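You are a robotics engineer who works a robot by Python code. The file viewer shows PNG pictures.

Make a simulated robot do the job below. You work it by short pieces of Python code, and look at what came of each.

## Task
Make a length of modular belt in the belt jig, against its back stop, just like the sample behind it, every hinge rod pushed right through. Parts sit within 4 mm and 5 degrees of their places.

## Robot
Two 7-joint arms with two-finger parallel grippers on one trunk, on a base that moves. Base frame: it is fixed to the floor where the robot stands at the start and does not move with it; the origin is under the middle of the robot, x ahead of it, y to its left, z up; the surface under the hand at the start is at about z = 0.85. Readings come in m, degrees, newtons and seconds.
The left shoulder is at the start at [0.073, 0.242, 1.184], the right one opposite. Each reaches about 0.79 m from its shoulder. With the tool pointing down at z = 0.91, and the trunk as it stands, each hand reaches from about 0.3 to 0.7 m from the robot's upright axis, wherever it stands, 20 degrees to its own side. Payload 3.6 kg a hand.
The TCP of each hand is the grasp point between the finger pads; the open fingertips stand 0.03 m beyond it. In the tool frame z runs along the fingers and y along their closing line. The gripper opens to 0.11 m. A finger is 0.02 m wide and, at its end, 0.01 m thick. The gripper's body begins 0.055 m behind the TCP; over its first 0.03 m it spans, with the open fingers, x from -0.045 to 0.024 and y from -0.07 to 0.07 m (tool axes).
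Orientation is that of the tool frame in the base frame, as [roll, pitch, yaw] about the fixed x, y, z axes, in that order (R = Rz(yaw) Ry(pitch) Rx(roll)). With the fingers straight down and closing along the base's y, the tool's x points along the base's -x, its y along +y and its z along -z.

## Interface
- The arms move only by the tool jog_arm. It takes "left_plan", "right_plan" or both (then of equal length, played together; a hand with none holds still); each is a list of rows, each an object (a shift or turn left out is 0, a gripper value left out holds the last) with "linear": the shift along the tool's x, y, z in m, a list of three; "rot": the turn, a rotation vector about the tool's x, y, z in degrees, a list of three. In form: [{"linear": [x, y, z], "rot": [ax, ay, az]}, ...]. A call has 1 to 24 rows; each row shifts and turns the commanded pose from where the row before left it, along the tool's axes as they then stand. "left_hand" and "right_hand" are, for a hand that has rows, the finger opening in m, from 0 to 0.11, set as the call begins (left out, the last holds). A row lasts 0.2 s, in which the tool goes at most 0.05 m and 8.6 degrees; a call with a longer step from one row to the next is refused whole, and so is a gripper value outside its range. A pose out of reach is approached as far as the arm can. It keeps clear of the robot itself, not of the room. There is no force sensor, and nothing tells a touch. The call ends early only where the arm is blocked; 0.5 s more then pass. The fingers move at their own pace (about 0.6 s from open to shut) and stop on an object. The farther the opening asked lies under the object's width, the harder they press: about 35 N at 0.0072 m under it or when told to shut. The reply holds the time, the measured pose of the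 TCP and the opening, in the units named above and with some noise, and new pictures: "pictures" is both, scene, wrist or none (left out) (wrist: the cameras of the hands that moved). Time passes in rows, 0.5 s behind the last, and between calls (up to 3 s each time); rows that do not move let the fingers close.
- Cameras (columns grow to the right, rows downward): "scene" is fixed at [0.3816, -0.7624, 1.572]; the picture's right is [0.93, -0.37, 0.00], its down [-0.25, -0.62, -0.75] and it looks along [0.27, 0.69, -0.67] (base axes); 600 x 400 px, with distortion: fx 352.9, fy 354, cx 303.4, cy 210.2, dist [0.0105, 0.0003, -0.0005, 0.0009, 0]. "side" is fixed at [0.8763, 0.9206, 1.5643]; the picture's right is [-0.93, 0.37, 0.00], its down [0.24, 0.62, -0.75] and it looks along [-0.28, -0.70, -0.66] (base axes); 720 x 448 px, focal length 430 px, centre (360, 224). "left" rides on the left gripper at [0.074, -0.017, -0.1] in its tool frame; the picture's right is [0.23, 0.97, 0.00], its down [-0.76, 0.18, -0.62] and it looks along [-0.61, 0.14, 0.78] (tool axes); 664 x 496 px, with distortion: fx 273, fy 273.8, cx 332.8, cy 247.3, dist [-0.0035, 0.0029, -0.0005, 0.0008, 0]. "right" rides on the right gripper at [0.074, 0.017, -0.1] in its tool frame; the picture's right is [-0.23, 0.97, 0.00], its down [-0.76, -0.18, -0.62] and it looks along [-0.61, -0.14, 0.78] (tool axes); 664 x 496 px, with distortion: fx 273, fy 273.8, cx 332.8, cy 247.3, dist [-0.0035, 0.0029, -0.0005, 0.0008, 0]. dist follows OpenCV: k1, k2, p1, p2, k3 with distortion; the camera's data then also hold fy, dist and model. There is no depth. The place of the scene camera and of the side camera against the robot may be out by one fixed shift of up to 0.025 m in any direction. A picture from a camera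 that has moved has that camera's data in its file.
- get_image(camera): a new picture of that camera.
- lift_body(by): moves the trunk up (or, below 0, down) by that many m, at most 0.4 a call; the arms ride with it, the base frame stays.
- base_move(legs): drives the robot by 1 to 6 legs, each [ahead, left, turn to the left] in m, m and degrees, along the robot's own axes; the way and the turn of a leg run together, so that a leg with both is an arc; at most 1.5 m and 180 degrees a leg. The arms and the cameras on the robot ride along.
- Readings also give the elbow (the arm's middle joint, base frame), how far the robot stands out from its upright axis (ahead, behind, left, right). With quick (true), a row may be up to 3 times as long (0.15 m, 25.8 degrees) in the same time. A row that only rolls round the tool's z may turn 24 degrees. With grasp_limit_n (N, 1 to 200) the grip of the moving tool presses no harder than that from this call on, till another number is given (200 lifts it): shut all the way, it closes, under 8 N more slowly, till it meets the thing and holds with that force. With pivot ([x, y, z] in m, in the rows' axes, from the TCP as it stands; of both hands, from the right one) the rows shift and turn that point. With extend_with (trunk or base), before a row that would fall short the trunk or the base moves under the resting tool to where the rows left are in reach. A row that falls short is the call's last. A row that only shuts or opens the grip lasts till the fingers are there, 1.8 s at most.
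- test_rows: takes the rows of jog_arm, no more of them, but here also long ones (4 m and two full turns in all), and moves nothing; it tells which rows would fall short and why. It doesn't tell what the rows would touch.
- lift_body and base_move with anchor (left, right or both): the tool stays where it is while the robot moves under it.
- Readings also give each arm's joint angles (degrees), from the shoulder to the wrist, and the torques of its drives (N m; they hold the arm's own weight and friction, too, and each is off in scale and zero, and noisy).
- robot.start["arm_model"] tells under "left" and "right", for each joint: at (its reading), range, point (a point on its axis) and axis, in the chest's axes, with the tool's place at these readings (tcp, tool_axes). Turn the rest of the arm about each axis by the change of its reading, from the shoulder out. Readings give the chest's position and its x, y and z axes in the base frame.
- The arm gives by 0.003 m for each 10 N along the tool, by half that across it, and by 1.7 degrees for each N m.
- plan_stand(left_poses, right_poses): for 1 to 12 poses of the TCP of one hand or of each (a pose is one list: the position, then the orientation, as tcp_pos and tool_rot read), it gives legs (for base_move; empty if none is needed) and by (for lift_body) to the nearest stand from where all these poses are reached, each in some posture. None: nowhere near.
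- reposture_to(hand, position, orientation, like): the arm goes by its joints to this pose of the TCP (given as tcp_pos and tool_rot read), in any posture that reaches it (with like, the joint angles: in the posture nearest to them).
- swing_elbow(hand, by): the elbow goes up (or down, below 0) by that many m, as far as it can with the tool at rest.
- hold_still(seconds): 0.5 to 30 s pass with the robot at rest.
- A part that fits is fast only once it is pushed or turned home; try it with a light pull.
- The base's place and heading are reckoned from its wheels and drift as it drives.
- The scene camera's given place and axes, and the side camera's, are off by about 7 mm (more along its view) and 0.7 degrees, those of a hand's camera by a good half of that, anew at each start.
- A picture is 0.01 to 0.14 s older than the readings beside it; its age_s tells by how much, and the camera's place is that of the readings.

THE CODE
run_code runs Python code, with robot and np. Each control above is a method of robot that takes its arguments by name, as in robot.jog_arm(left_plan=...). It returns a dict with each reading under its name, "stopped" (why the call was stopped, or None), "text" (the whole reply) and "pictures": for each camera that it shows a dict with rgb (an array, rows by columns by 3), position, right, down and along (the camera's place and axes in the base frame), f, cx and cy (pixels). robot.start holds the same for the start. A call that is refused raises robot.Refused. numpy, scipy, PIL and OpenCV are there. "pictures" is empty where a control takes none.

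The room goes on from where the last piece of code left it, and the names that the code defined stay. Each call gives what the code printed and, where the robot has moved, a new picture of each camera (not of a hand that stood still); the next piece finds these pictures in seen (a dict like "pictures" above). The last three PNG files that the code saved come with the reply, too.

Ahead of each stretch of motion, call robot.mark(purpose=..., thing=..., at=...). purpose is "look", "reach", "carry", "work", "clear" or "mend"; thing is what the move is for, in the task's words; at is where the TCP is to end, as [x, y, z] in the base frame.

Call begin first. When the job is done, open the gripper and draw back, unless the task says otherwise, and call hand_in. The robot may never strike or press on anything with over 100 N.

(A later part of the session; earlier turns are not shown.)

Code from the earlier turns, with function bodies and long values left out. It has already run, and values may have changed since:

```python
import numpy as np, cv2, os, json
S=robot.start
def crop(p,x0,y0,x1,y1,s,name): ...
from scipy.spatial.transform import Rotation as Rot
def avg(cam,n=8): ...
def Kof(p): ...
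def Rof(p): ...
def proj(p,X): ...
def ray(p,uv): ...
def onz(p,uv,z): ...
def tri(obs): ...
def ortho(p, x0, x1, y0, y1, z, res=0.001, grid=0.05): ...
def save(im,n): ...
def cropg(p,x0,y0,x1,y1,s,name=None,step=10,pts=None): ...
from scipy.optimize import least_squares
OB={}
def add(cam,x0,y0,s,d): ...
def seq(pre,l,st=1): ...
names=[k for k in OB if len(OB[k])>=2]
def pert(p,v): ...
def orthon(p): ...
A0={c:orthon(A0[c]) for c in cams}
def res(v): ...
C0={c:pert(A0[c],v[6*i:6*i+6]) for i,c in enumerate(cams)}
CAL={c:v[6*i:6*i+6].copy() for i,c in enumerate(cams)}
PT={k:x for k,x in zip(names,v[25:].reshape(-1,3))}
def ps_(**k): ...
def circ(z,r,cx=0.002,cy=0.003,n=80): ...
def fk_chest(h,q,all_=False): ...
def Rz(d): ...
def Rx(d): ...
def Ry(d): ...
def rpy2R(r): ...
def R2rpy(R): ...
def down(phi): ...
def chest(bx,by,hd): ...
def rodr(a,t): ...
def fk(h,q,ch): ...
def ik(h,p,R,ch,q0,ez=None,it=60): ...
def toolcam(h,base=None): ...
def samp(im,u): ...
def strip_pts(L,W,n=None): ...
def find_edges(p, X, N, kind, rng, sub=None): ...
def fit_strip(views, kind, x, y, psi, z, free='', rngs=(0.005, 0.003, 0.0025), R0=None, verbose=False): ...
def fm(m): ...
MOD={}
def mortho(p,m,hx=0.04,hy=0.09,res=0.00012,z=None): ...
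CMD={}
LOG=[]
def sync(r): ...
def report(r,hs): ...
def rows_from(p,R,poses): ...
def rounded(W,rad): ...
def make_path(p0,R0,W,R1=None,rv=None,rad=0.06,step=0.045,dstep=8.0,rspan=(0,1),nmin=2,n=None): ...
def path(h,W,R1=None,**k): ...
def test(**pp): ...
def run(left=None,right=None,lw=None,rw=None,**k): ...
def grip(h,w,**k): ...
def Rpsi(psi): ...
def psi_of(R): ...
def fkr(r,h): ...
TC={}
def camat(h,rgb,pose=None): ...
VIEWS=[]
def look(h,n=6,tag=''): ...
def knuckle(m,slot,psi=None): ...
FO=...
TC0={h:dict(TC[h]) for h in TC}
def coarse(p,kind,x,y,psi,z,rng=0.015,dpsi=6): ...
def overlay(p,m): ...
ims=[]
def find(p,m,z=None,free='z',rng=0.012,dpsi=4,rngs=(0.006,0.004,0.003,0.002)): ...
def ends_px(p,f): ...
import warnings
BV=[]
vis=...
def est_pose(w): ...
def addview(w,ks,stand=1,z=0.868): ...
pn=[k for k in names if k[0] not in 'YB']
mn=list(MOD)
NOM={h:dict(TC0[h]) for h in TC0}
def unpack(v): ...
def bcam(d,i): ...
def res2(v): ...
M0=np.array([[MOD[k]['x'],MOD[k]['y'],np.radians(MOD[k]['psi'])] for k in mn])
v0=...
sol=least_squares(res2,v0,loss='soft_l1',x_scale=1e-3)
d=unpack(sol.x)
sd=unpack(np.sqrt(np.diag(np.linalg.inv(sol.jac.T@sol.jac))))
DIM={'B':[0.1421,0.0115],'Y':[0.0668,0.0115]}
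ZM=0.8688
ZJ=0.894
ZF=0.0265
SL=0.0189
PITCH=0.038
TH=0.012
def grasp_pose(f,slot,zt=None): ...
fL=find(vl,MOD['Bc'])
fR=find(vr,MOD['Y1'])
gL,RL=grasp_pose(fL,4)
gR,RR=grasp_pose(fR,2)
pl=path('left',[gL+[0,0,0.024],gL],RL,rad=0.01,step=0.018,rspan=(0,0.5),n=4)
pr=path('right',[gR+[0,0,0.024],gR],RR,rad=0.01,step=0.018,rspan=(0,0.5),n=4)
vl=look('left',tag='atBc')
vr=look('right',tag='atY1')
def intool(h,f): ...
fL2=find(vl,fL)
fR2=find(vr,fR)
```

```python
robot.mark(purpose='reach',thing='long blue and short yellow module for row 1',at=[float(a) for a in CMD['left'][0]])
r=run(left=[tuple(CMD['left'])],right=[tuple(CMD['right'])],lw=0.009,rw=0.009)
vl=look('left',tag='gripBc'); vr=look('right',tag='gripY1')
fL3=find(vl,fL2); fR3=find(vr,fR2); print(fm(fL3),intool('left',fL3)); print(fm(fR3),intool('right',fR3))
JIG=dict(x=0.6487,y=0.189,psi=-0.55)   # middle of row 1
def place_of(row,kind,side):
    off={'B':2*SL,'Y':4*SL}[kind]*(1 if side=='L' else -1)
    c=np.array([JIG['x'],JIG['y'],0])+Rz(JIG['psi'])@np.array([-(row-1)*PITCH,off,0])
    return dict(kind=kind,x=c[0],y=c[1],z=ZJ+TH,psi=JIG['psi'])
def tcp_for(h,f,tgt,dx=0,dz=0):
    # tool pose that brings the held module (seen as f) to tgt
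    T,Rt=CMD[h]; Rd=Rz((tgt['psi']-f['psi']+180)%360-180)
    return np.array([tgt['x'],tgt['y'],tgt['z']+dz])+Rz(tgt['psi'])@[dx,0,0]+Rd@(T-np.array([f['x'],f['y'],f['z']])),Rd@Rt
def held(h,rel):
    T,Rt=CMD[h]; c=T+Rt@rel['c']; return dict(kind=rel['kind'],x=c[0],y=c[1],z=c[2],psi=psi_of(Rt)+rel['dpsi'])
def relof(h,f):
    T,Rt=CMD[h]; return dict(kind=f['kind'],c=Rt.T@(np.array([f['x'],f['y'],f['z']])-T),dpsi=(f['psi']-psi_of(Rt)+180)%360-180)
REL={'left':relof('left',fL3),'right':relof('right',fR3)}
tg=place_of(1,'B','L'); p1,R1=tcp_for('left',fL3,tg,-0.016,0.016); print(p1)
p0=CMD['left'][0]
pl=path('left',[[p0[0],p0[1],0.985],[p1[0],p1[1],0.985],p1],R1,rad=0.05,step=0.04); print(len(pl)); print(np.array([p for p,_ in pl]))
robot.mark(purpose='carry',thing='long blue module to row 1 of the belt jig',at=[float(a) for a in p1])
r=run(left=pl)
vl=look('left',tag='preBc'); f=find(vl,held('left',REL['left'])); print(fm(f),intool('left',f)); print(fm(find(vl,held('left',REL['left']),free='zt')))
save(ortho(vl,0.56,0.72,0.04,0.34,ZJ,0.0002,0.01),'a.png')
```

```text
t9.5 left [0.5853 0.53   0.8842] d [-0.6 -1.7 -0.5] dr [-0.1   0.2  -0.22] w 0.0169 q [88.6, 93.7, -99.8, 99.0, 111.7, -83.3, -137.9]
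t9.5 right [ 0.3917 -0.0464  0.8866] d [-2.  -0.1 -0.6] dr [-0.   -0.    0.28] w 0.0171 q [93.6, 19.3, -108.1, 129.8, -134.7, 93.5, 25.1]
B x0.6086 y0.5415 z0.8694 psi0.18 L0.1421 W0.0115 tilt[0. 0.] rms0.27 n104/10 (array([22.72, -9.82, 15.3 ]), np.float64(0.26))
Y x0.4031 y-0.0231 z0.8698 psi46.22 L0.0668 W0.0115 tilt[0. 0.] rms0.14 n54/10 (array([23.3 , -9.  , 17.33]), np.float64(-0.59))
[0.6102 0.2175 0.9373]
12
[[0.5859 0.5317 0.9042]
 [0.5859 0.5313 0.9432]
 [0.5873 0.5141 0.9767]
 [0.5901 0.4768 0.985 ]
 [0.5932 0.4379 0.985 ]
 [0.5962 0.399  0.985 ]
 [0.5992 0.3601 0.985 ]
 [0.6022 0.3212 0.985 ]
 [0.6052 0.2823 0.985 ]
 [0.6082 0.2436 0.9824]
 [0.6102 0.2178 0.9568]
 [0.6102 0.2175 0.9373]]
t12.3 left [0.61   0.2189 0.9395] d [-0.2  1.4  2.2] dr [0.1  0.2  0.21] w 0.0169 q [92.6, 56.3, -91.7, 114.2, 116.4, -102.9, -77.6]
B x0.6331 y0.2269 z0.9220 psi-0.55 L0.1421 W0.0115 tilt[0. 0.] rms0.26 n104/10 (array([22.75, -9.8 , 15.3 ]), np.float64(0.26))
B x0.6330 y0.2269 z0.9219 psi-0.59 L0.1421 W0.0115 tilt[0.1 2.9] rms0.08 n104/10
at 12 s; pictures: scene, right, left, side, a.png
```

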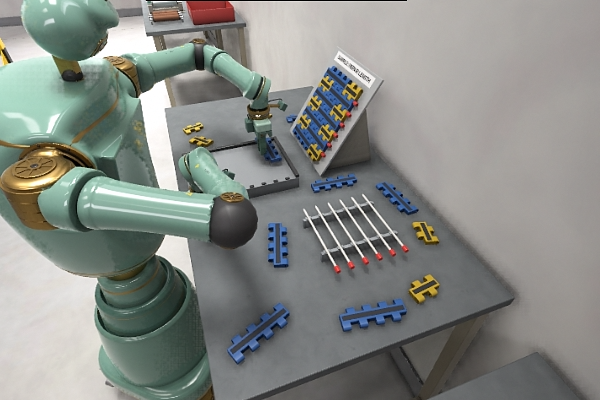

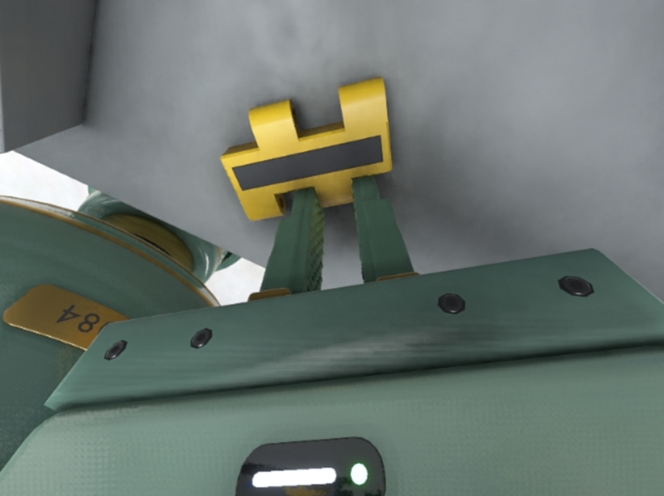

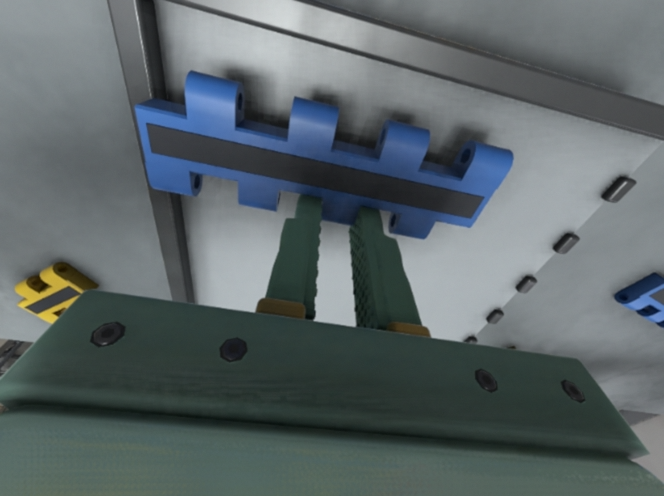

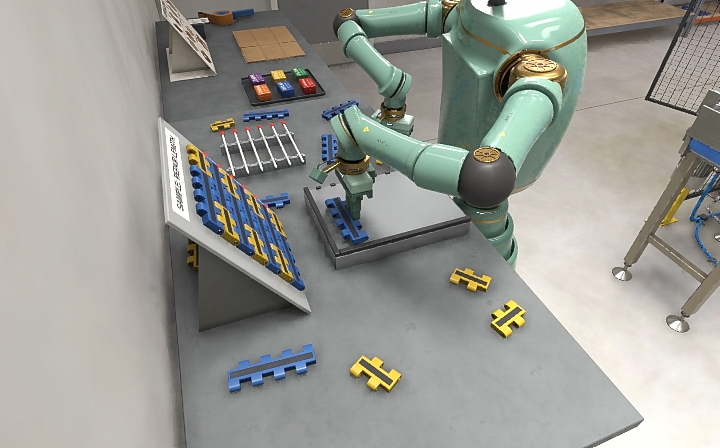

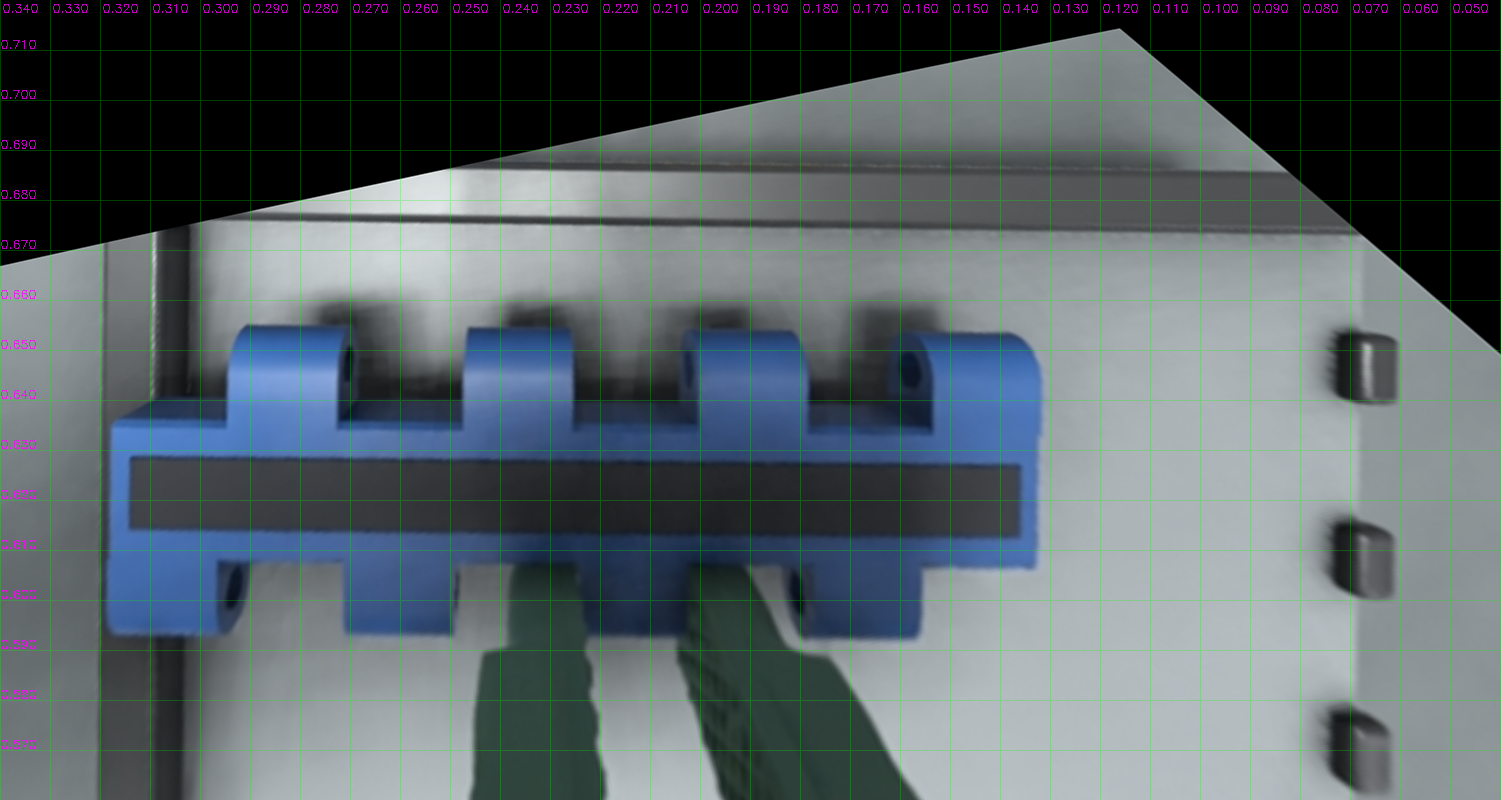

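```python
def profile(p,A,B,n=2000,wid=None):
    t=np.linspace(0,1,n)[:,None]; X=np.array(A)*(1-t)+np.array(B)*t
    offs=[np.zeros(3)] if wid is None else [np.array(wid)*s for s in np.linspace(-1,1,7)]
    im=p['rgb'].astype(np.float32); return X,np.mean([samp(im,proj(p,X+o)) for o in offs],0)
def edges1d(f,xs,thr,sm=4):
    from scipy.ndimage import gaussian_filter1d; from scipy.signal import find_peaks
    g=gaussian_filter1d(f,sm,order=1); i,_=find_peaks(np.abs(g),height=thr*np.abs(g).max(),distance=10)
    return [(round(float(xs[k])*1000,2),int(np.sign(g[k]))) for k in i]
for v_,f_,hy in((vl,f,0.08),(vr,fR3,0.042)):
    R=Rz(f_['psi']); c=np.array([f_['x'],f_['y'],f_['z']]); ys=np.linspace(-hy,hy,2000)
    for xx in(0.0155,0.0,-0.0155):
        X,col=profile(v_,c+R@[xx,-hy,0],c+R@[xx,hy,0],wid=R@[0.0015,0,0])
        print(f_['kind'],xx,edges1d(col[:,2] if f_['kind']=='B' else col[:,0]-col[:,2]*0.7,ys,0.2))
    xs=np.linspace(-0.03,0.03,1000)
    for yy in(0.0093,-0.0093,0.028,-0.028):
        X,col=profile(v_,c+R@[-0.03,yy,0],c+R@[0.03,yy,0],1000,wid=R@[0,0.003,0]); print(' across',yy,edges1d((col[:,2]-col[:,0])*(1 if f_['kind']=='B' else -1),xs,0.2))
save(np.vstack([mortho(vl,f,0.032,0.08,0.0001),mortho(vr,fR3,0.032,0.08,0.0001)]),'a.png')
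save(np.hstack([ortho(vl,0.56,0.69,0.055,0.095,ZJ,0.0001,0.005),ortho(vl,0.56,0.69,0.285,0.325,ZJ,0.0001,0.005),ortho(vl,0.56,0.69,0.18,0.22,ZJ,0.0001,0.005)]),'b.png')
```

```text
B 0.0155 [(-56.87, -1), (-37.02, 1), (-19.49, -1), (0.44, 1), (18.05, -1), (37.98, 1), (55.59, -1), (67.03, 1), (75.52, 1)]
B 0.0 [(-70.96, -1), (71.04, 1), (74.08, -1), (75.52, 1)]
B -0.0155 [(-55.43, -1), (-36.54, -1), (-34.3, 1), (-30.06, -1), (10.37, 1), (18.21, -1), (19.17, 1), (52.23, -1), (55.27, 1), (56.95, 1), (74.4, -1), (75.6, 1)]
 across 0.0093 [(-10.72, 1), (-5.86, -1), (5.8, 1), (20.03, 1), (20.63, 1), (26.7, -1)]
 across -0.0093 [(-22.19, 1), (-5.8, -1), (5.8, 1), (11.68, -1), (15.29, -1)]
 across 0.028 [(-22.31, 1), (-5.8, -1), (5.74, 1), (11.74, -1), (15.23, -1)]
 across -0.028 [(-10.6, 1), (-5.86, -1), (5.74, 1), (26.64, -1)]
Y 0.0155 [(-36.79, 1), (-19.35, -1), (0.48, 1), (18.05, -1)]
Y 0.0 [(-36.83, 1), (-33.34, -1), (33.34, 1), (36.41, -1)]
Y -0.0155 [(-17.67, 1), (-0.74, -1), (15.32, 1), (19.31, 1), (36.71, -1)]
 across 0.0093 [(-10.66, 1), (-5.74, -1), (5.74, 1), (20.03, 1), (26.28, -1)]
 across -0.0093 [(-22.67, 1), (-5.74, -1), (5.74, 1), (11.68, -1), (14.26, -1)]
 across 0.028 [(-22.55, 1), (-5.74, -1), (5.74, 1), (11.68, -1), (14.2, -1)]
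 across -0.028 [(-10.84, 1), (-5.8, -1), (5.8, 1), (20.45, 1), (26.28, -1)]
at 12 s; pictures: a.png, b.png
```

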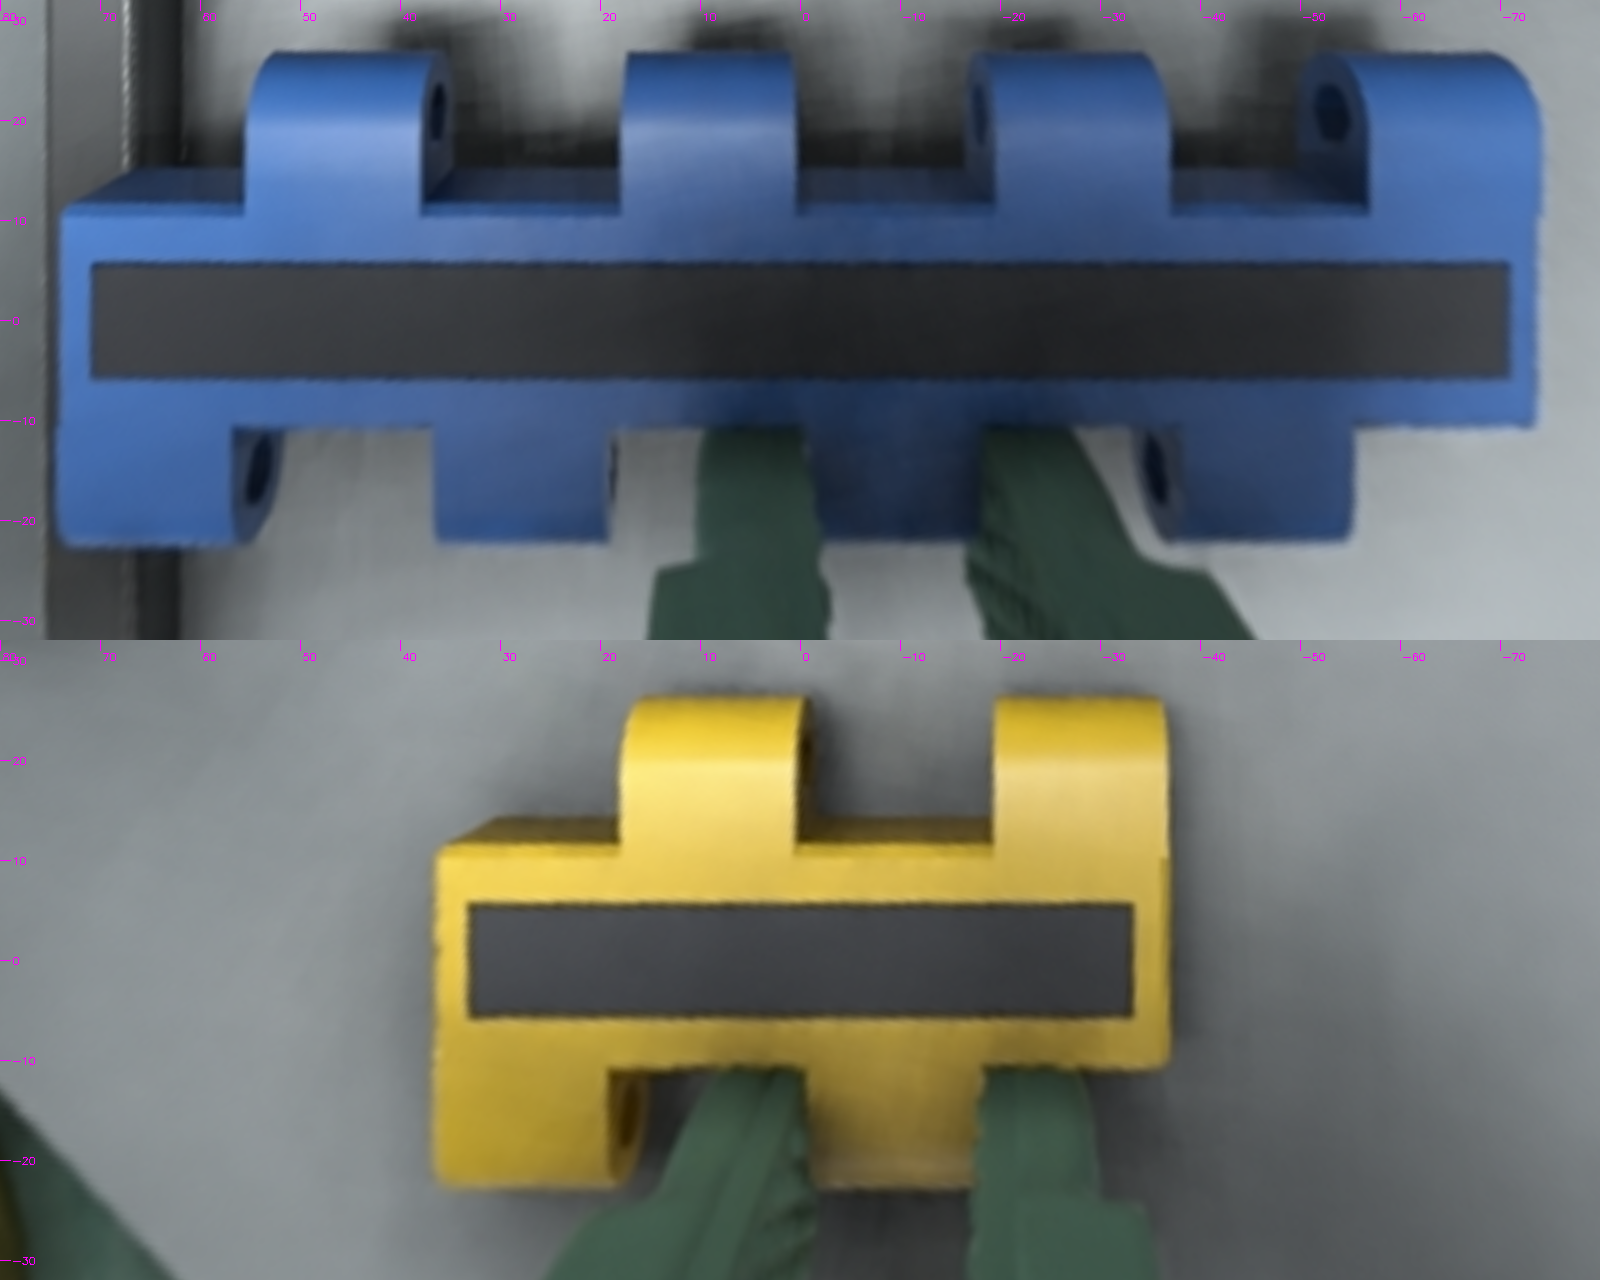

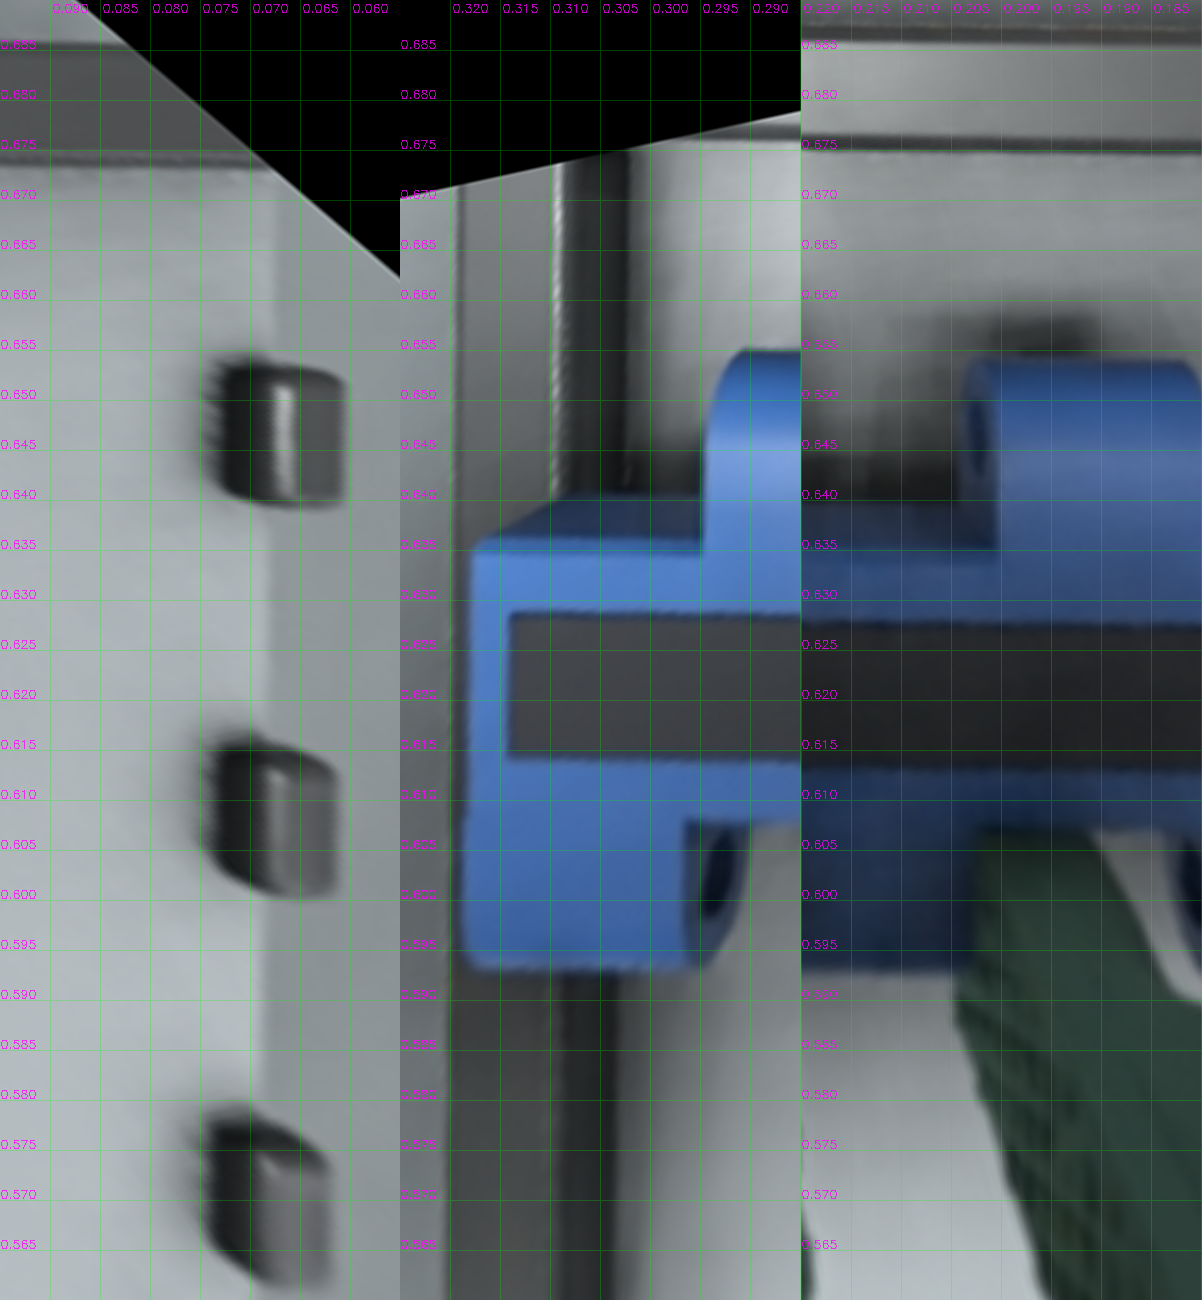

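```python
DIM={'B':[0.1420,0.0116],'Y':[0.0670,0.0116]}; SL=0.01875
JIG=dict(x=0.6494,y=0.1891,psi=-0.67)
tg=place_of(1,'B','L'); print(tg)
f=held('left',REL['left'])
pa,Ra=tcp_for('left',f,tg,-0.008,0.002); pb,Rb=tcp_for('left',f,tg,0,0.0003)
pa=pa+[0,-0.0007,0]
pl=path('left',[pa,pb],Rb,rad=0.005,n=4,rspan=(0,0.5)); print(np.array([p-pb for p,_ in pl])*1000)
robot.mark(purpose='carry',thing='long blue module to row 1 of the belt jig',at=[float(a) for a in pb])
r=run(left=pl)
vl=look('left',tag='inBc'); f=find(vl,held('left',REL['left'])); print(fm(f),intool('left',f))
save(ortho(vl,0.58,0.70,0.05,0.33,ZJ,0.0002,0.01),'a.png')
save(np.hstack([ortho(vl,0.56,0.69,0.055,0.095,ZJ,0.0001,0.005),ortho(vl,0.56,0.69,0.285,0.325,ZJ,0.0001,0.005),ortho(vl,0.56,0.69,0.18,0.22,ZJ,0.0001,0.005)]),'b.png')
```

```text
{'kind': 'B', 'x': np.float64(0.6498385039806968), 'y': np.float64(0.22659743610247124), 'z': 0.906, 'psi': -0.67}
[[-14.6198   0.0839  12.2857]
 [-10.3368  -0.3592   5.4648]
 [ -3.9281  -0.294    0.8637]
 [  0.       0.       0.    ]]
t13.4 left [0.6275 0.2165 0.9237] d [ 0.5 -0.6  2.1] dr [0.   0.2  0.23] w 0.0169 q [90.4, 54.4, -91.2, 109.4, 114.2, -101.3, -81.2]
B x0.6498 y0.2265 z0.9064 psi-0.71 L0.1420 W0.0116 tilt[0. 0.] rms0.14 n104/10 (array([22.73, -9.74, 15.21]), np.float64(0.22))
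at 13 s; pictures: scene, left, side, a.png, b.png
```

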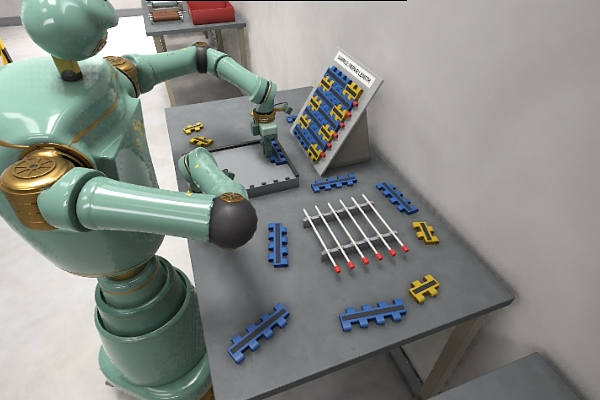

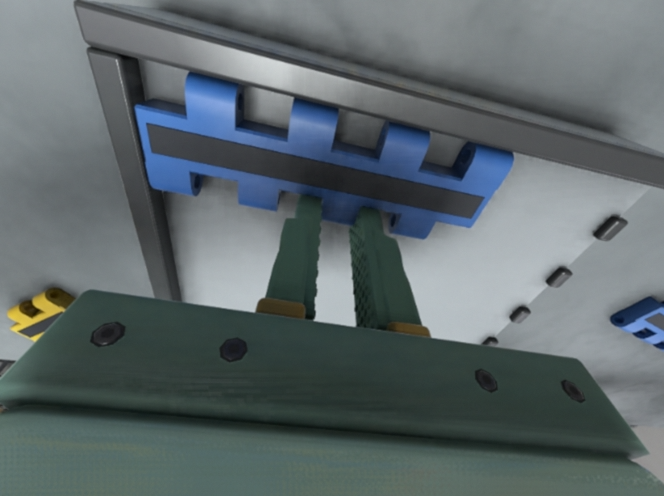

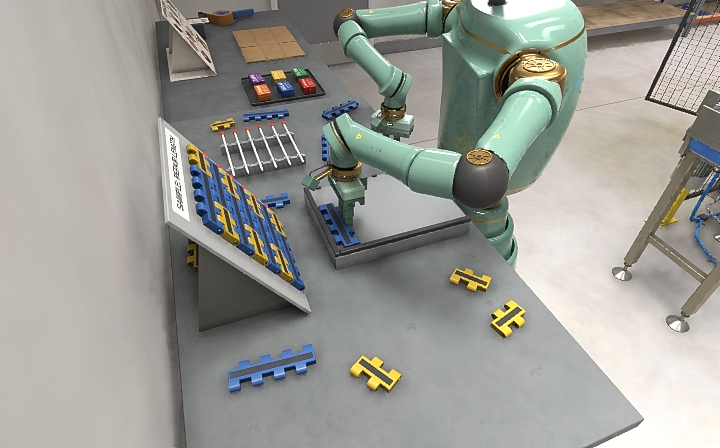

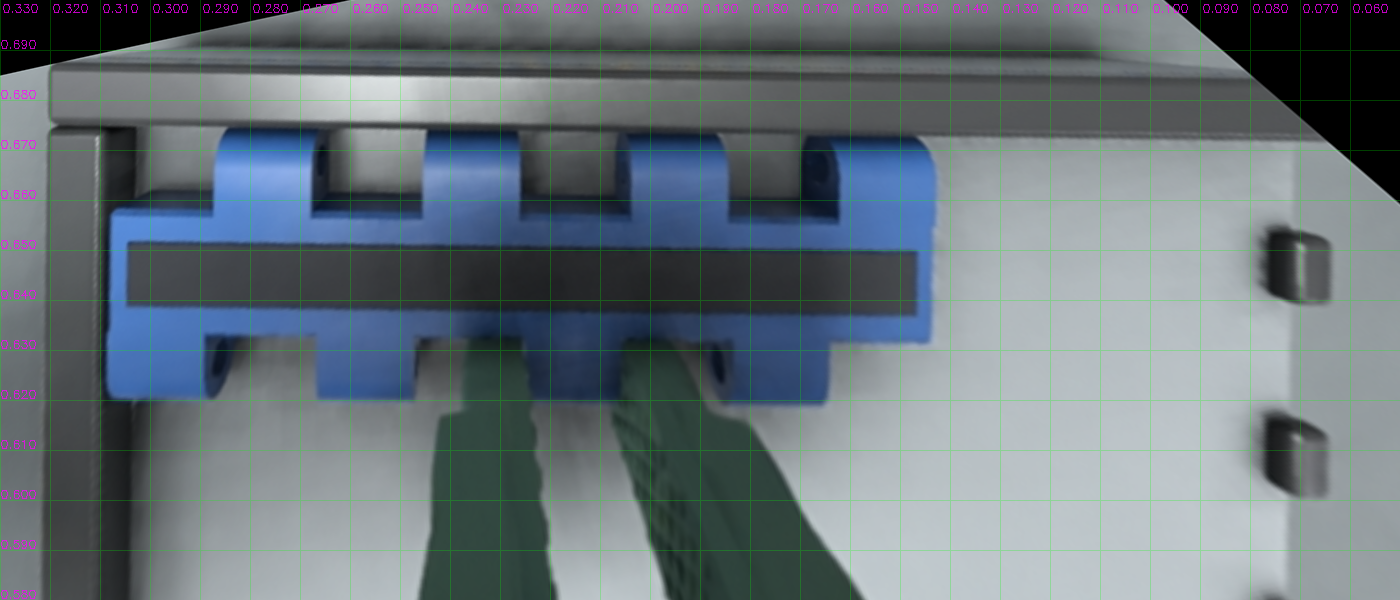

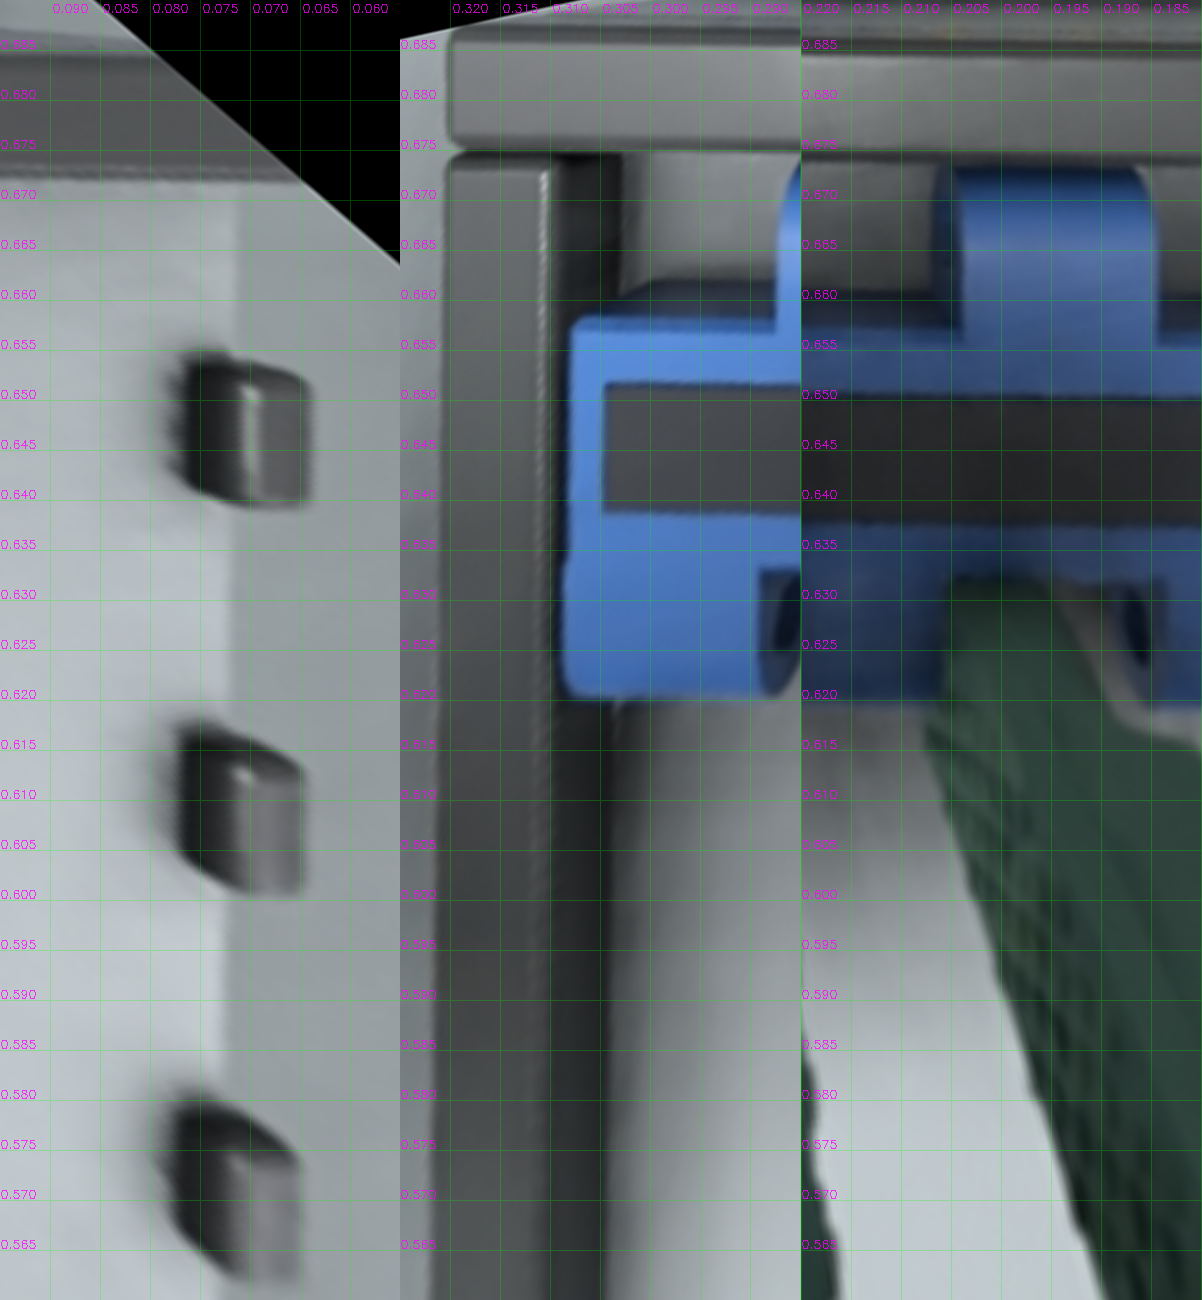

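```python
for h,p_,R_,r_ in LOG:
    if h=='left': print(r_['time'],p_,np.round((fkr(r_,h)[0]-p_)*1000,1),np.round((np.array(r_[h+'_tcp_pos'])-p_)*1000,1),r_['left_joint torques'],r_['chest position'])
for w in VIEWS[-2:]:
    print(w['tag'],np.round((est_pose(w)[0]-w['cmd'][0])*1000,1))
    p=camat('left',w['rgb'],w['cmd'])
    # centroids of the stops
    out=[]
    for i in range(4):
        cx=0.647-0.038*i; o=ortho(p,cx-0.015,cx+0.015,0.058,0.084,ZJ+0.002,0.0001,0).astype(float).mean(2)
        m=np.clip(135-o,0,25); m[:, :]*=1
        yy,xx=np.indices(o.shape); out.append((cx+0.015-(yy*m).sum()/m.sum()*1e-4,0.084-(xx*m).sum()/m.sum()*1e-4))
    print(np.array(out)*1000,np.diff(np.array(out)[:,0])*1000)
    X,col=profile(p,[0.62,0.06,ZJ],[0.62,0.09,ZJ],600,[0.001,0,0]); print('right edge',edges1d(col.mean(1),X[:,1],0.3))
    X,col=profile(p,[0.585,0.29,ZJ],[0.585,0.33,ZJ],600,[0.003,0,0]); print('fence',edges1d(col.mean(1),X[:,1],0.2))
    X,col=profile(p,[0.665,0.11,ZJ],[0.695,0.11,ZJ],600,[0,0.003,0]); print('back',edges1d(col.mean(1),X[:,0],0.2))
```

```text
7.6 [0.5793 0.5317 0.935 ] [-2.  -0.3  1.7] [-0.1  1.1  1. ] [5.56, 0.79, 7.38, -0.57, 0.04, -0.12, 0.03] [0.1709, 0.0533, 1.1828]
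8.8 [0.5859 0.5317 0.8847] [-0.7 -2.  -0.6] [ 1.2 -0.7 -2.7] [5.75, 2.67, 7.34, -0.62, -0.02, -0.02, 0.07] [0.171, 0.0533, 1.1828]
9.5 [0.5859 0.5317 0.8847] [-0.9 -2.   0.6] [-0.6 -1.7 -0.5] [6.45, 2.07, 7.41, -0.84, 0.04, -0.18, 0.05] [0.1709, 0.0534, 1.1828]
12.3 [0.6102 0.2175 0.9373] [0.4 0.3 1.5] [-0.2  1.4  2.2] [12.92, 0.74, 7.68, 0.18, -0.06, -0.01, -0.02] [0.1736, 0.0538, 1.1811]
13.4 [0.627  0.2171 0.9216] [-0.2  0.1  2.5] [ 0.5 -0.6  2.1] [11.87, 0.9, 5.37, -0.96, -0.46, -0.29, 0.11] [0.1715, 0.0547, 1.1805]
preBc [0.3 1.2 1.5]
[[647.2687  70.2076]
 [609.5403  70.57  ]
 [571.9419  71.1815]
 [532.5965  70.1937]] [-37.7284 -37.5984 -39.3454]
right edge [(68.36, 1)]
fence [(300.55, -1), (303.22, -1), (308.83, 1), (320.32, 1)]
back [(673.61, -1), (674.67, 1), (685.83, 1)]
inBc [-0.1  0.1  2.2]
[[647.8368  73.8639]
 [610.8145  74.3709]
 [574.1938  75.5086]
 [528.9736  72.1794]] [-37.0223 -36.6207 -45.2203]
right edge [(72.17, 1), (73.92, -1), (79.83, 1)]
fence [(301.15, -1), (304.02, -1), (310.3, 1), (321.72, 1)]
back [(672.36, -1), (673.96, -1), (684.88, 1), (687.84, -1), (690.84, 1)]
at 13 s; pictures: none, as the robot has not moved
```

```python
pb=CMD['left'][0]+[-0.0001,0.002,-0.0027]
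r=run(left=path('left',[pb],n=1))
print(r['left_joint torques'])
vl=look('left',tag='inBc2'); f=find(vl,held('left',REL['left'])); print(fm(f),intool('left',f)); print(np.round((est_pose(VIEWS[-1])[0]-CMD['left'][0])*1000,1))
p=vl
X,col=profile(p,[0.62,0.06,ZJ],[0.62,0.09,ZJ],600,[0.001,0,0]); print('right edge',edges1d(col.mean(1),X[:,1],0.3))
X,col=profile(p,[0.585,0.29,ZJ],[0.585,0.33,ZJ],600,[0.003,0,0]); print('fence',edges1d(col.mean(1),X[:,1],0.2))
X,col=profile(p,[0.665,0.11,ZJ],[0.695,0.11,ZJ],600,[0,0.003,0]); print('back',edges1d(col.mean(1),X[:,0],0.2))
save(ortho(vl,0.56,0.70,0.05,0.33,ZJ,0.0002,0.01),'a.png')
```

```text
t13.8 left [0.6275 0.2165 0.9237] d [ 0.6 -2.6  4.8] dr [-0.1   0.2   0.23] w 0.0169 q [90.3, 54.5, -91.2, 109.3, 114.2, -101.2, -81.4]
[10.26, 2.38, 5.06, -1.69, -0.81, -0.49, -0.01]
B x0.6497 y0.2285 z0.9037 psi-0.71 L0.1420 W0.0116 tilt[0. 0.] rms0.14 n104/10 (array([22.73, -9.74, 15.22]), np.float64(0.22))
[-0.  -1.7  4.6]
right edge [(78.63, -1), (81.29, 1), (83.34, 1), (85.44, 1)]
fence [(301.89, -1), (304.36, -1), (310.63, 1), (321.72, 1)]
back [(672.81, -1), (674.37, -1), (685.03, 1)]
at 14 s; pictures: scene, side, a.png
```

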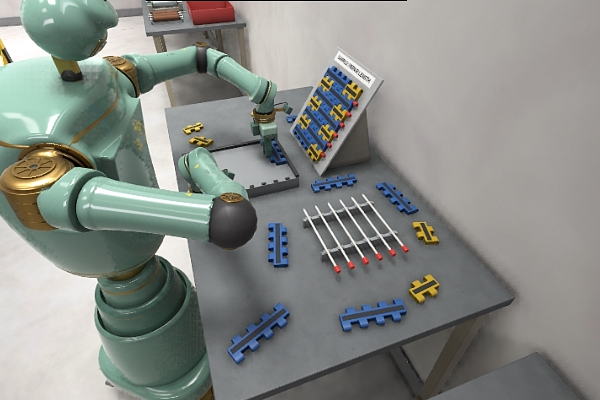

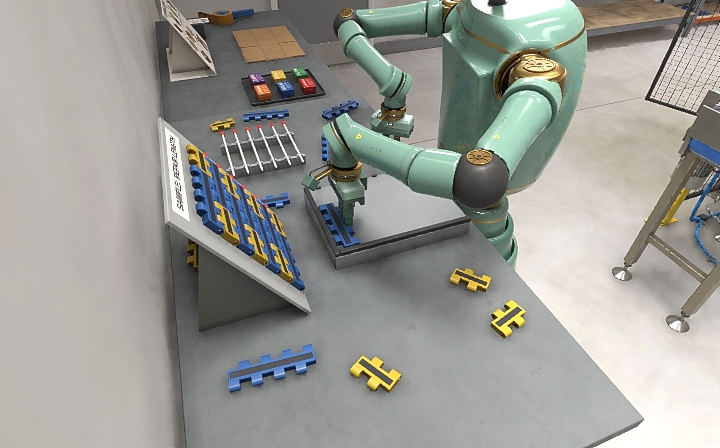

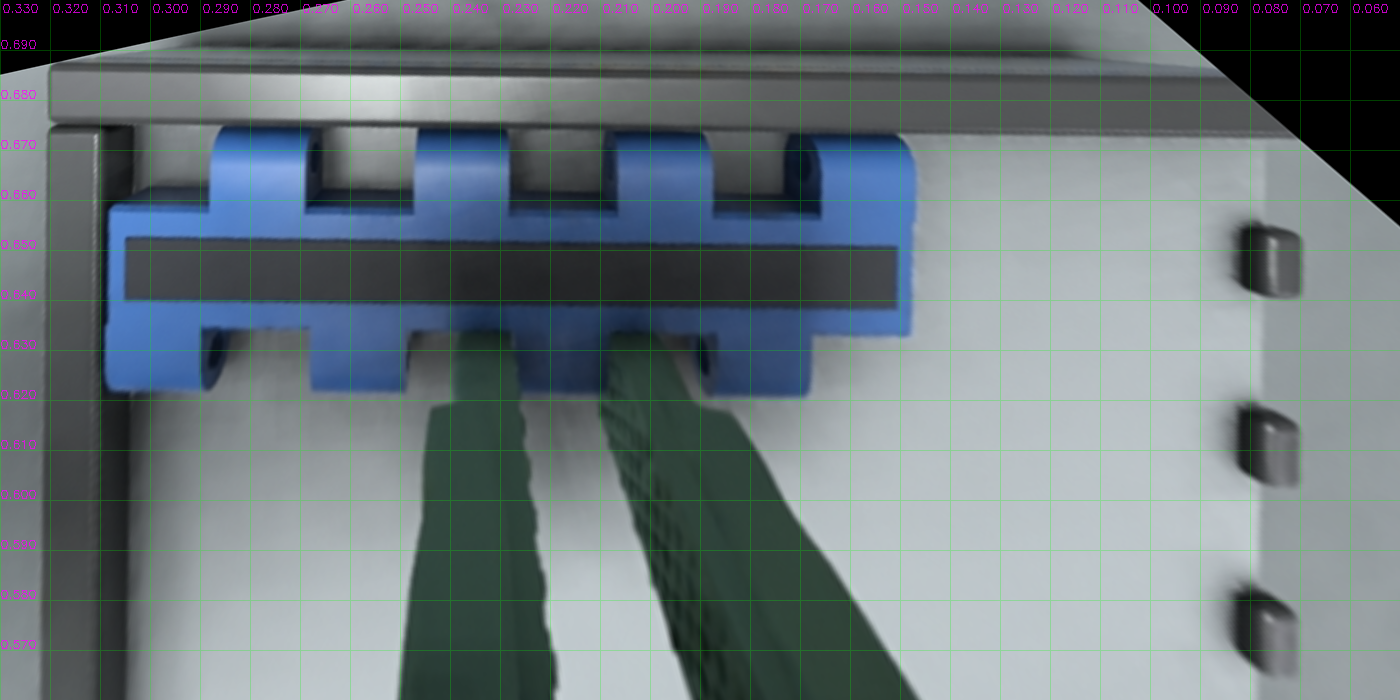

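```python
DIM={'B':[0.1439,0.01175],'Y':[0.0679,0.01175]}; SL=0.019; PITCH=0.038; TH=0.0133; ZM=0.867; ZT=0.8537; ZJ=0.8938
pb=CMD['left'][0]+[-0.0002,-0.0006,0.0036]
r=run(left=path('left',[pb],n=1))
print(r['left_joint torques'])
vl=look('left',tag='inBc3'); f=find(vl,held('left',REL['left'])); print(fm(f),intool('left',f)); print(np.round((est_pose(VIEWS[-1])[0]-CMD['left'][0])*1000,1))
def jigcheck(p,zj,xs=(0.585,),yb=0.11):
    for x in xs:
        X,col=profile(p,[x+0.04,0.06,zj],[x+0.04,0.09,zj],600,[0.001,0,0]); print('right edge',edges1d(col.mean(1),X[:,1],0.3))
        X,col=profile(p,[x,0.29,zj],[x,0.33,zj],600,[0.003,0,0]); print('fence',edges1d(col.mean(1),X[:,1],0.2))
    if yb: X,col=profile(p,[0.665,yb,zj+0.01],[0.695,yb,zj+0.01],600,[0,0.003,0]); print('back',edges1d(col.mean(1),X[:,0],0.2))
jigcheck(vl,f['z']-TH)
save(ortho(vl,0.56,0.70,0.05,0.33,f['z']-TH,0.0002,0.01),'a.png')
```

```text
t14.3 left [0.626  0.2179 0.9245] d [-0.7 -0.6  2. ] dr [-0.1   0.2   0.23] w 0.0169 q [90.4, 54.8, -91.1, 109.6, 114.3, -101.3, -81.4]
[12.4, 1.74, 6.67, -0.75, -0.47, -0.08, -0.05]
B x0.6489 y0.2278 z0.9058 psi-0.70 L0.1439 W0.0118 tilt[0. 0.] rms0.15 n104/10 (array([22.09, -9.64, 16.65]), np.float64(0.23))
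[ 0.1 -0.4  1.7]
right edge [(68.86, 1)]
fence [(302.62, -1), (304.96, -1), (311.3, 1), (322.85, 1)]
back [(673.61, -1), (675.12, -1), (685.33, 1), (688.29, 1)]
at 14 s; pictures: scene, side, a.png
```

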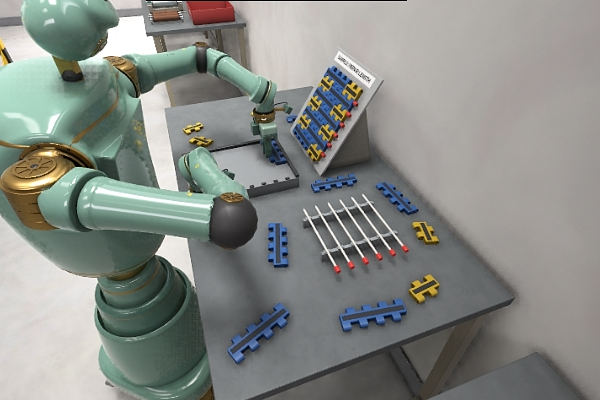

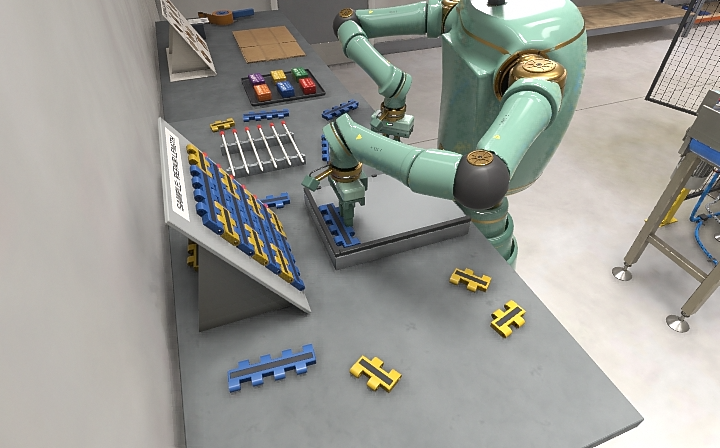

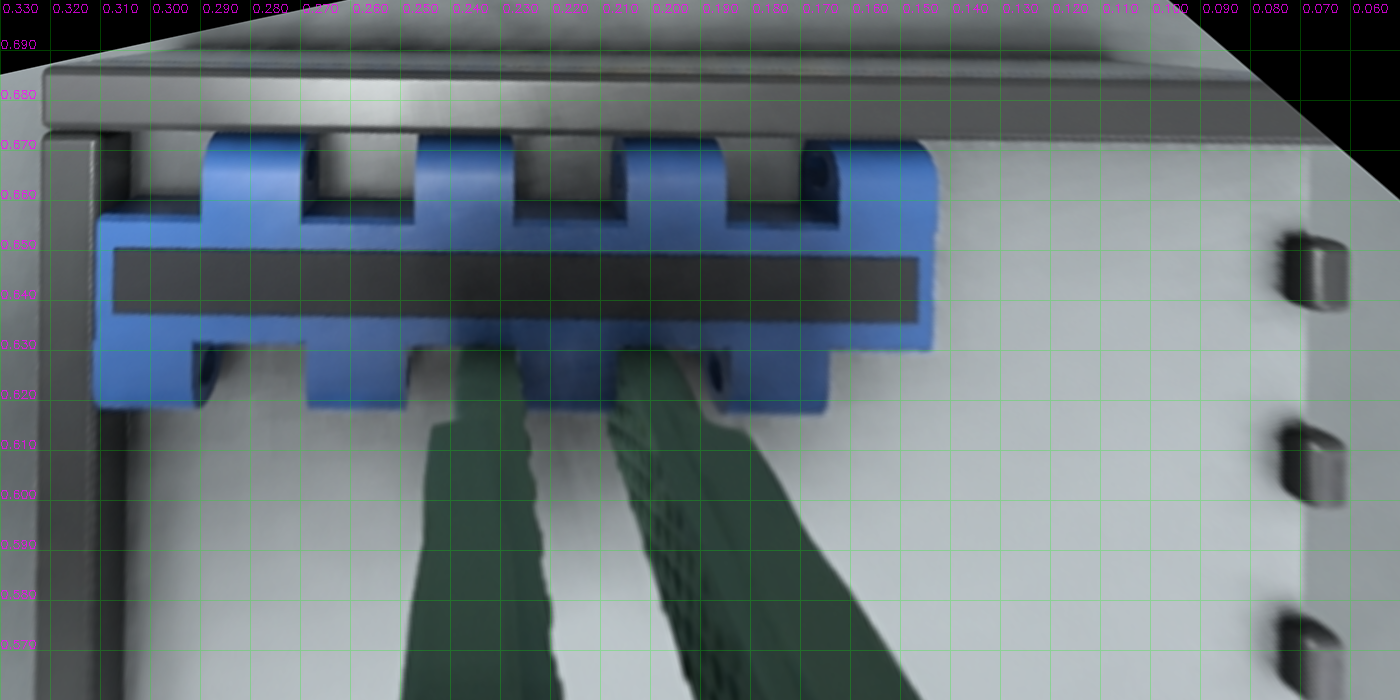

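```python
GX=0.024; GZ=0.0184
def grasp_pose(f,slot,psi=None):
    psi=f['psi'] if psi is None else psi
    return knuckle(f,slot,psi)+[0,0,f['z']+GZ],Rpsi(psi)
for k in MOD: MOD[k]['z']=ZM
JIG=dict(x=0.6486,y=0.1894,psi=-0.67)
robot.mark(purpose='clear',thing='long blue module in row 1',at=[float(a) for a in CMD['left'][0]+[0,0,0.06]])
r=grip('left',0.027)
vl=look('left',tag='relBc'); f2=find(vl,f); print(fm(f2)); jigcheck(vl,f2['z']-TH)
PL={(1,'L'):place_of(1,'B','L')}
vr=camat('right',[w for w in VIEWS if w['tag']=='gripY1'][0]['rgb']); REL['right']=relof('right',find(vr,MOD['Y1'])); print(REL['right'])
def hover_path(h,key,slot,psi=None,up=0.965,turn=None,**k):
    m=MOD[key]; g,R=grasp_pose(m,slot,psi); p0=CMD[h][0]; ps=m['psi'] if psi is None else psi
    dps=(ps-psi_of(CMD[h][1])+180)%360-180 if turn is None else turn
    PICK[h]=dict(key=key,slot=slot,psi=ps,g=g)
    return path(h,[[p0[0],p0[1],up+0.02],[g[0],g[1],up+0.01],g+[0,0,0.042]],R,rv=[0,0,dps],rad=[0.035,0.04],step=0.042,rspan=(0.12,0.95),**k)
def carry_path(h,row,side,up=0.985,turn=None,via=(),**k):
    f=held(h,REL[h]); tg=place_of(row,f['kind'],side); p1,R1=tcp_for(h,f,tg,-0.015,0.016); p0=CMD[h][0]
    dps=(psi_of(R1)-psi_of(CMD[h][1])+180)%360-180 if turn is None else turn
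    DEST[h]=(row,side,p1)
    return path(h,[[p0[0],p0[1],up]]+list(via)+[[p1[0],p1[1],up],p1],R1,rv=[0,0,dps],rad=0.04,step=0.04,rspan=(0.12,0.88),**k)
PICK={};DEST={}
pl=hover_path('left','Ya',2); pr=carry_path('right',1,'R'); print(len(pl),len(pr))
test(left=pl,right=pr+[pr[-1]]*(len(pl)-len(pr))) if len(pl)>=len(pr) else test(left=pl+[pl[-1]]*(len(pr)-len(pl)),right=pr)
for i in range(max(len(pl),len(pr))): print(pl[min(i,len(pl)-1)][0],pr[min(i,len(pr)-1)][0])
```

```text
t14.9 left [0.6267 0.2184 0.9242] d [ 0.  -0.1  1.7] dr [-0.1   0.2   0.23] w 0.0272 q [90.3, 54.7, -91.1, 109.5, 114.2, -101.3, -81.5]
B x0.6484 y0.2276 z0.9064 psi-0.71 L0.1439 W0.0118 tilt[0. 0.] rms0.14 n104/10
right edge [(68.51, 1)]
fence [(302.22, -1), (304.76, -1), (311.17, 1), (322.72, 1)]
back [(673.21, -1), (674.67, -1), (684.88, 1), (687.99, 1)]
{'kind': 'Y', 'c': array([ 0.0226, -0.0094,  0.0193]), 'dpsi': np.float64(-0.5922411914243071)}
10 11
test: left hand would fall short: row 8 (row 8: joint 4 at its end (1 is at the shoulder); short by 0.03 m and 4.0 degrees; the last pose is in reach with the trunk moved by 0.05 m; with extend_with the robot looks for a place from which the rows are in reach)
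[0.6267 0.2185 0.9433] [ 0.3937 -0.0463  0.906 ]
[0.6166 0.2286 0.9799] [ 0.3937 -0.0463  0.9436]
[0.5878 0.2578 0.9831] [ 0.4042 -0.039   0.9774]
[0.5585 0.2873 0.9817] [ 0.4338 -0.0184  0.985 ]
[0.5292 0.3168 0.9802] [0.4647 0.0031 0.985 ]
[0.5    0.3463 0.9788] [0.4955 0.0246 0.985 ]
[0.4707 0.3758 0.9774] [0.5264 0.046  0.985 ]
[0.4415 0.4053 0.975 ] [0.5573 0.0675 0.985 ]
[0.4221 0.4249 0.9482] [0.5881 0.0889 0.984 ]
[0.4217 0.4252 0.9274] [0.6097 0.104  0.9612]
[0.4217 0.4252 0.9274] [0.6101 0.1042 0.9424]
at 15 s; pictures: scene, left, side
```

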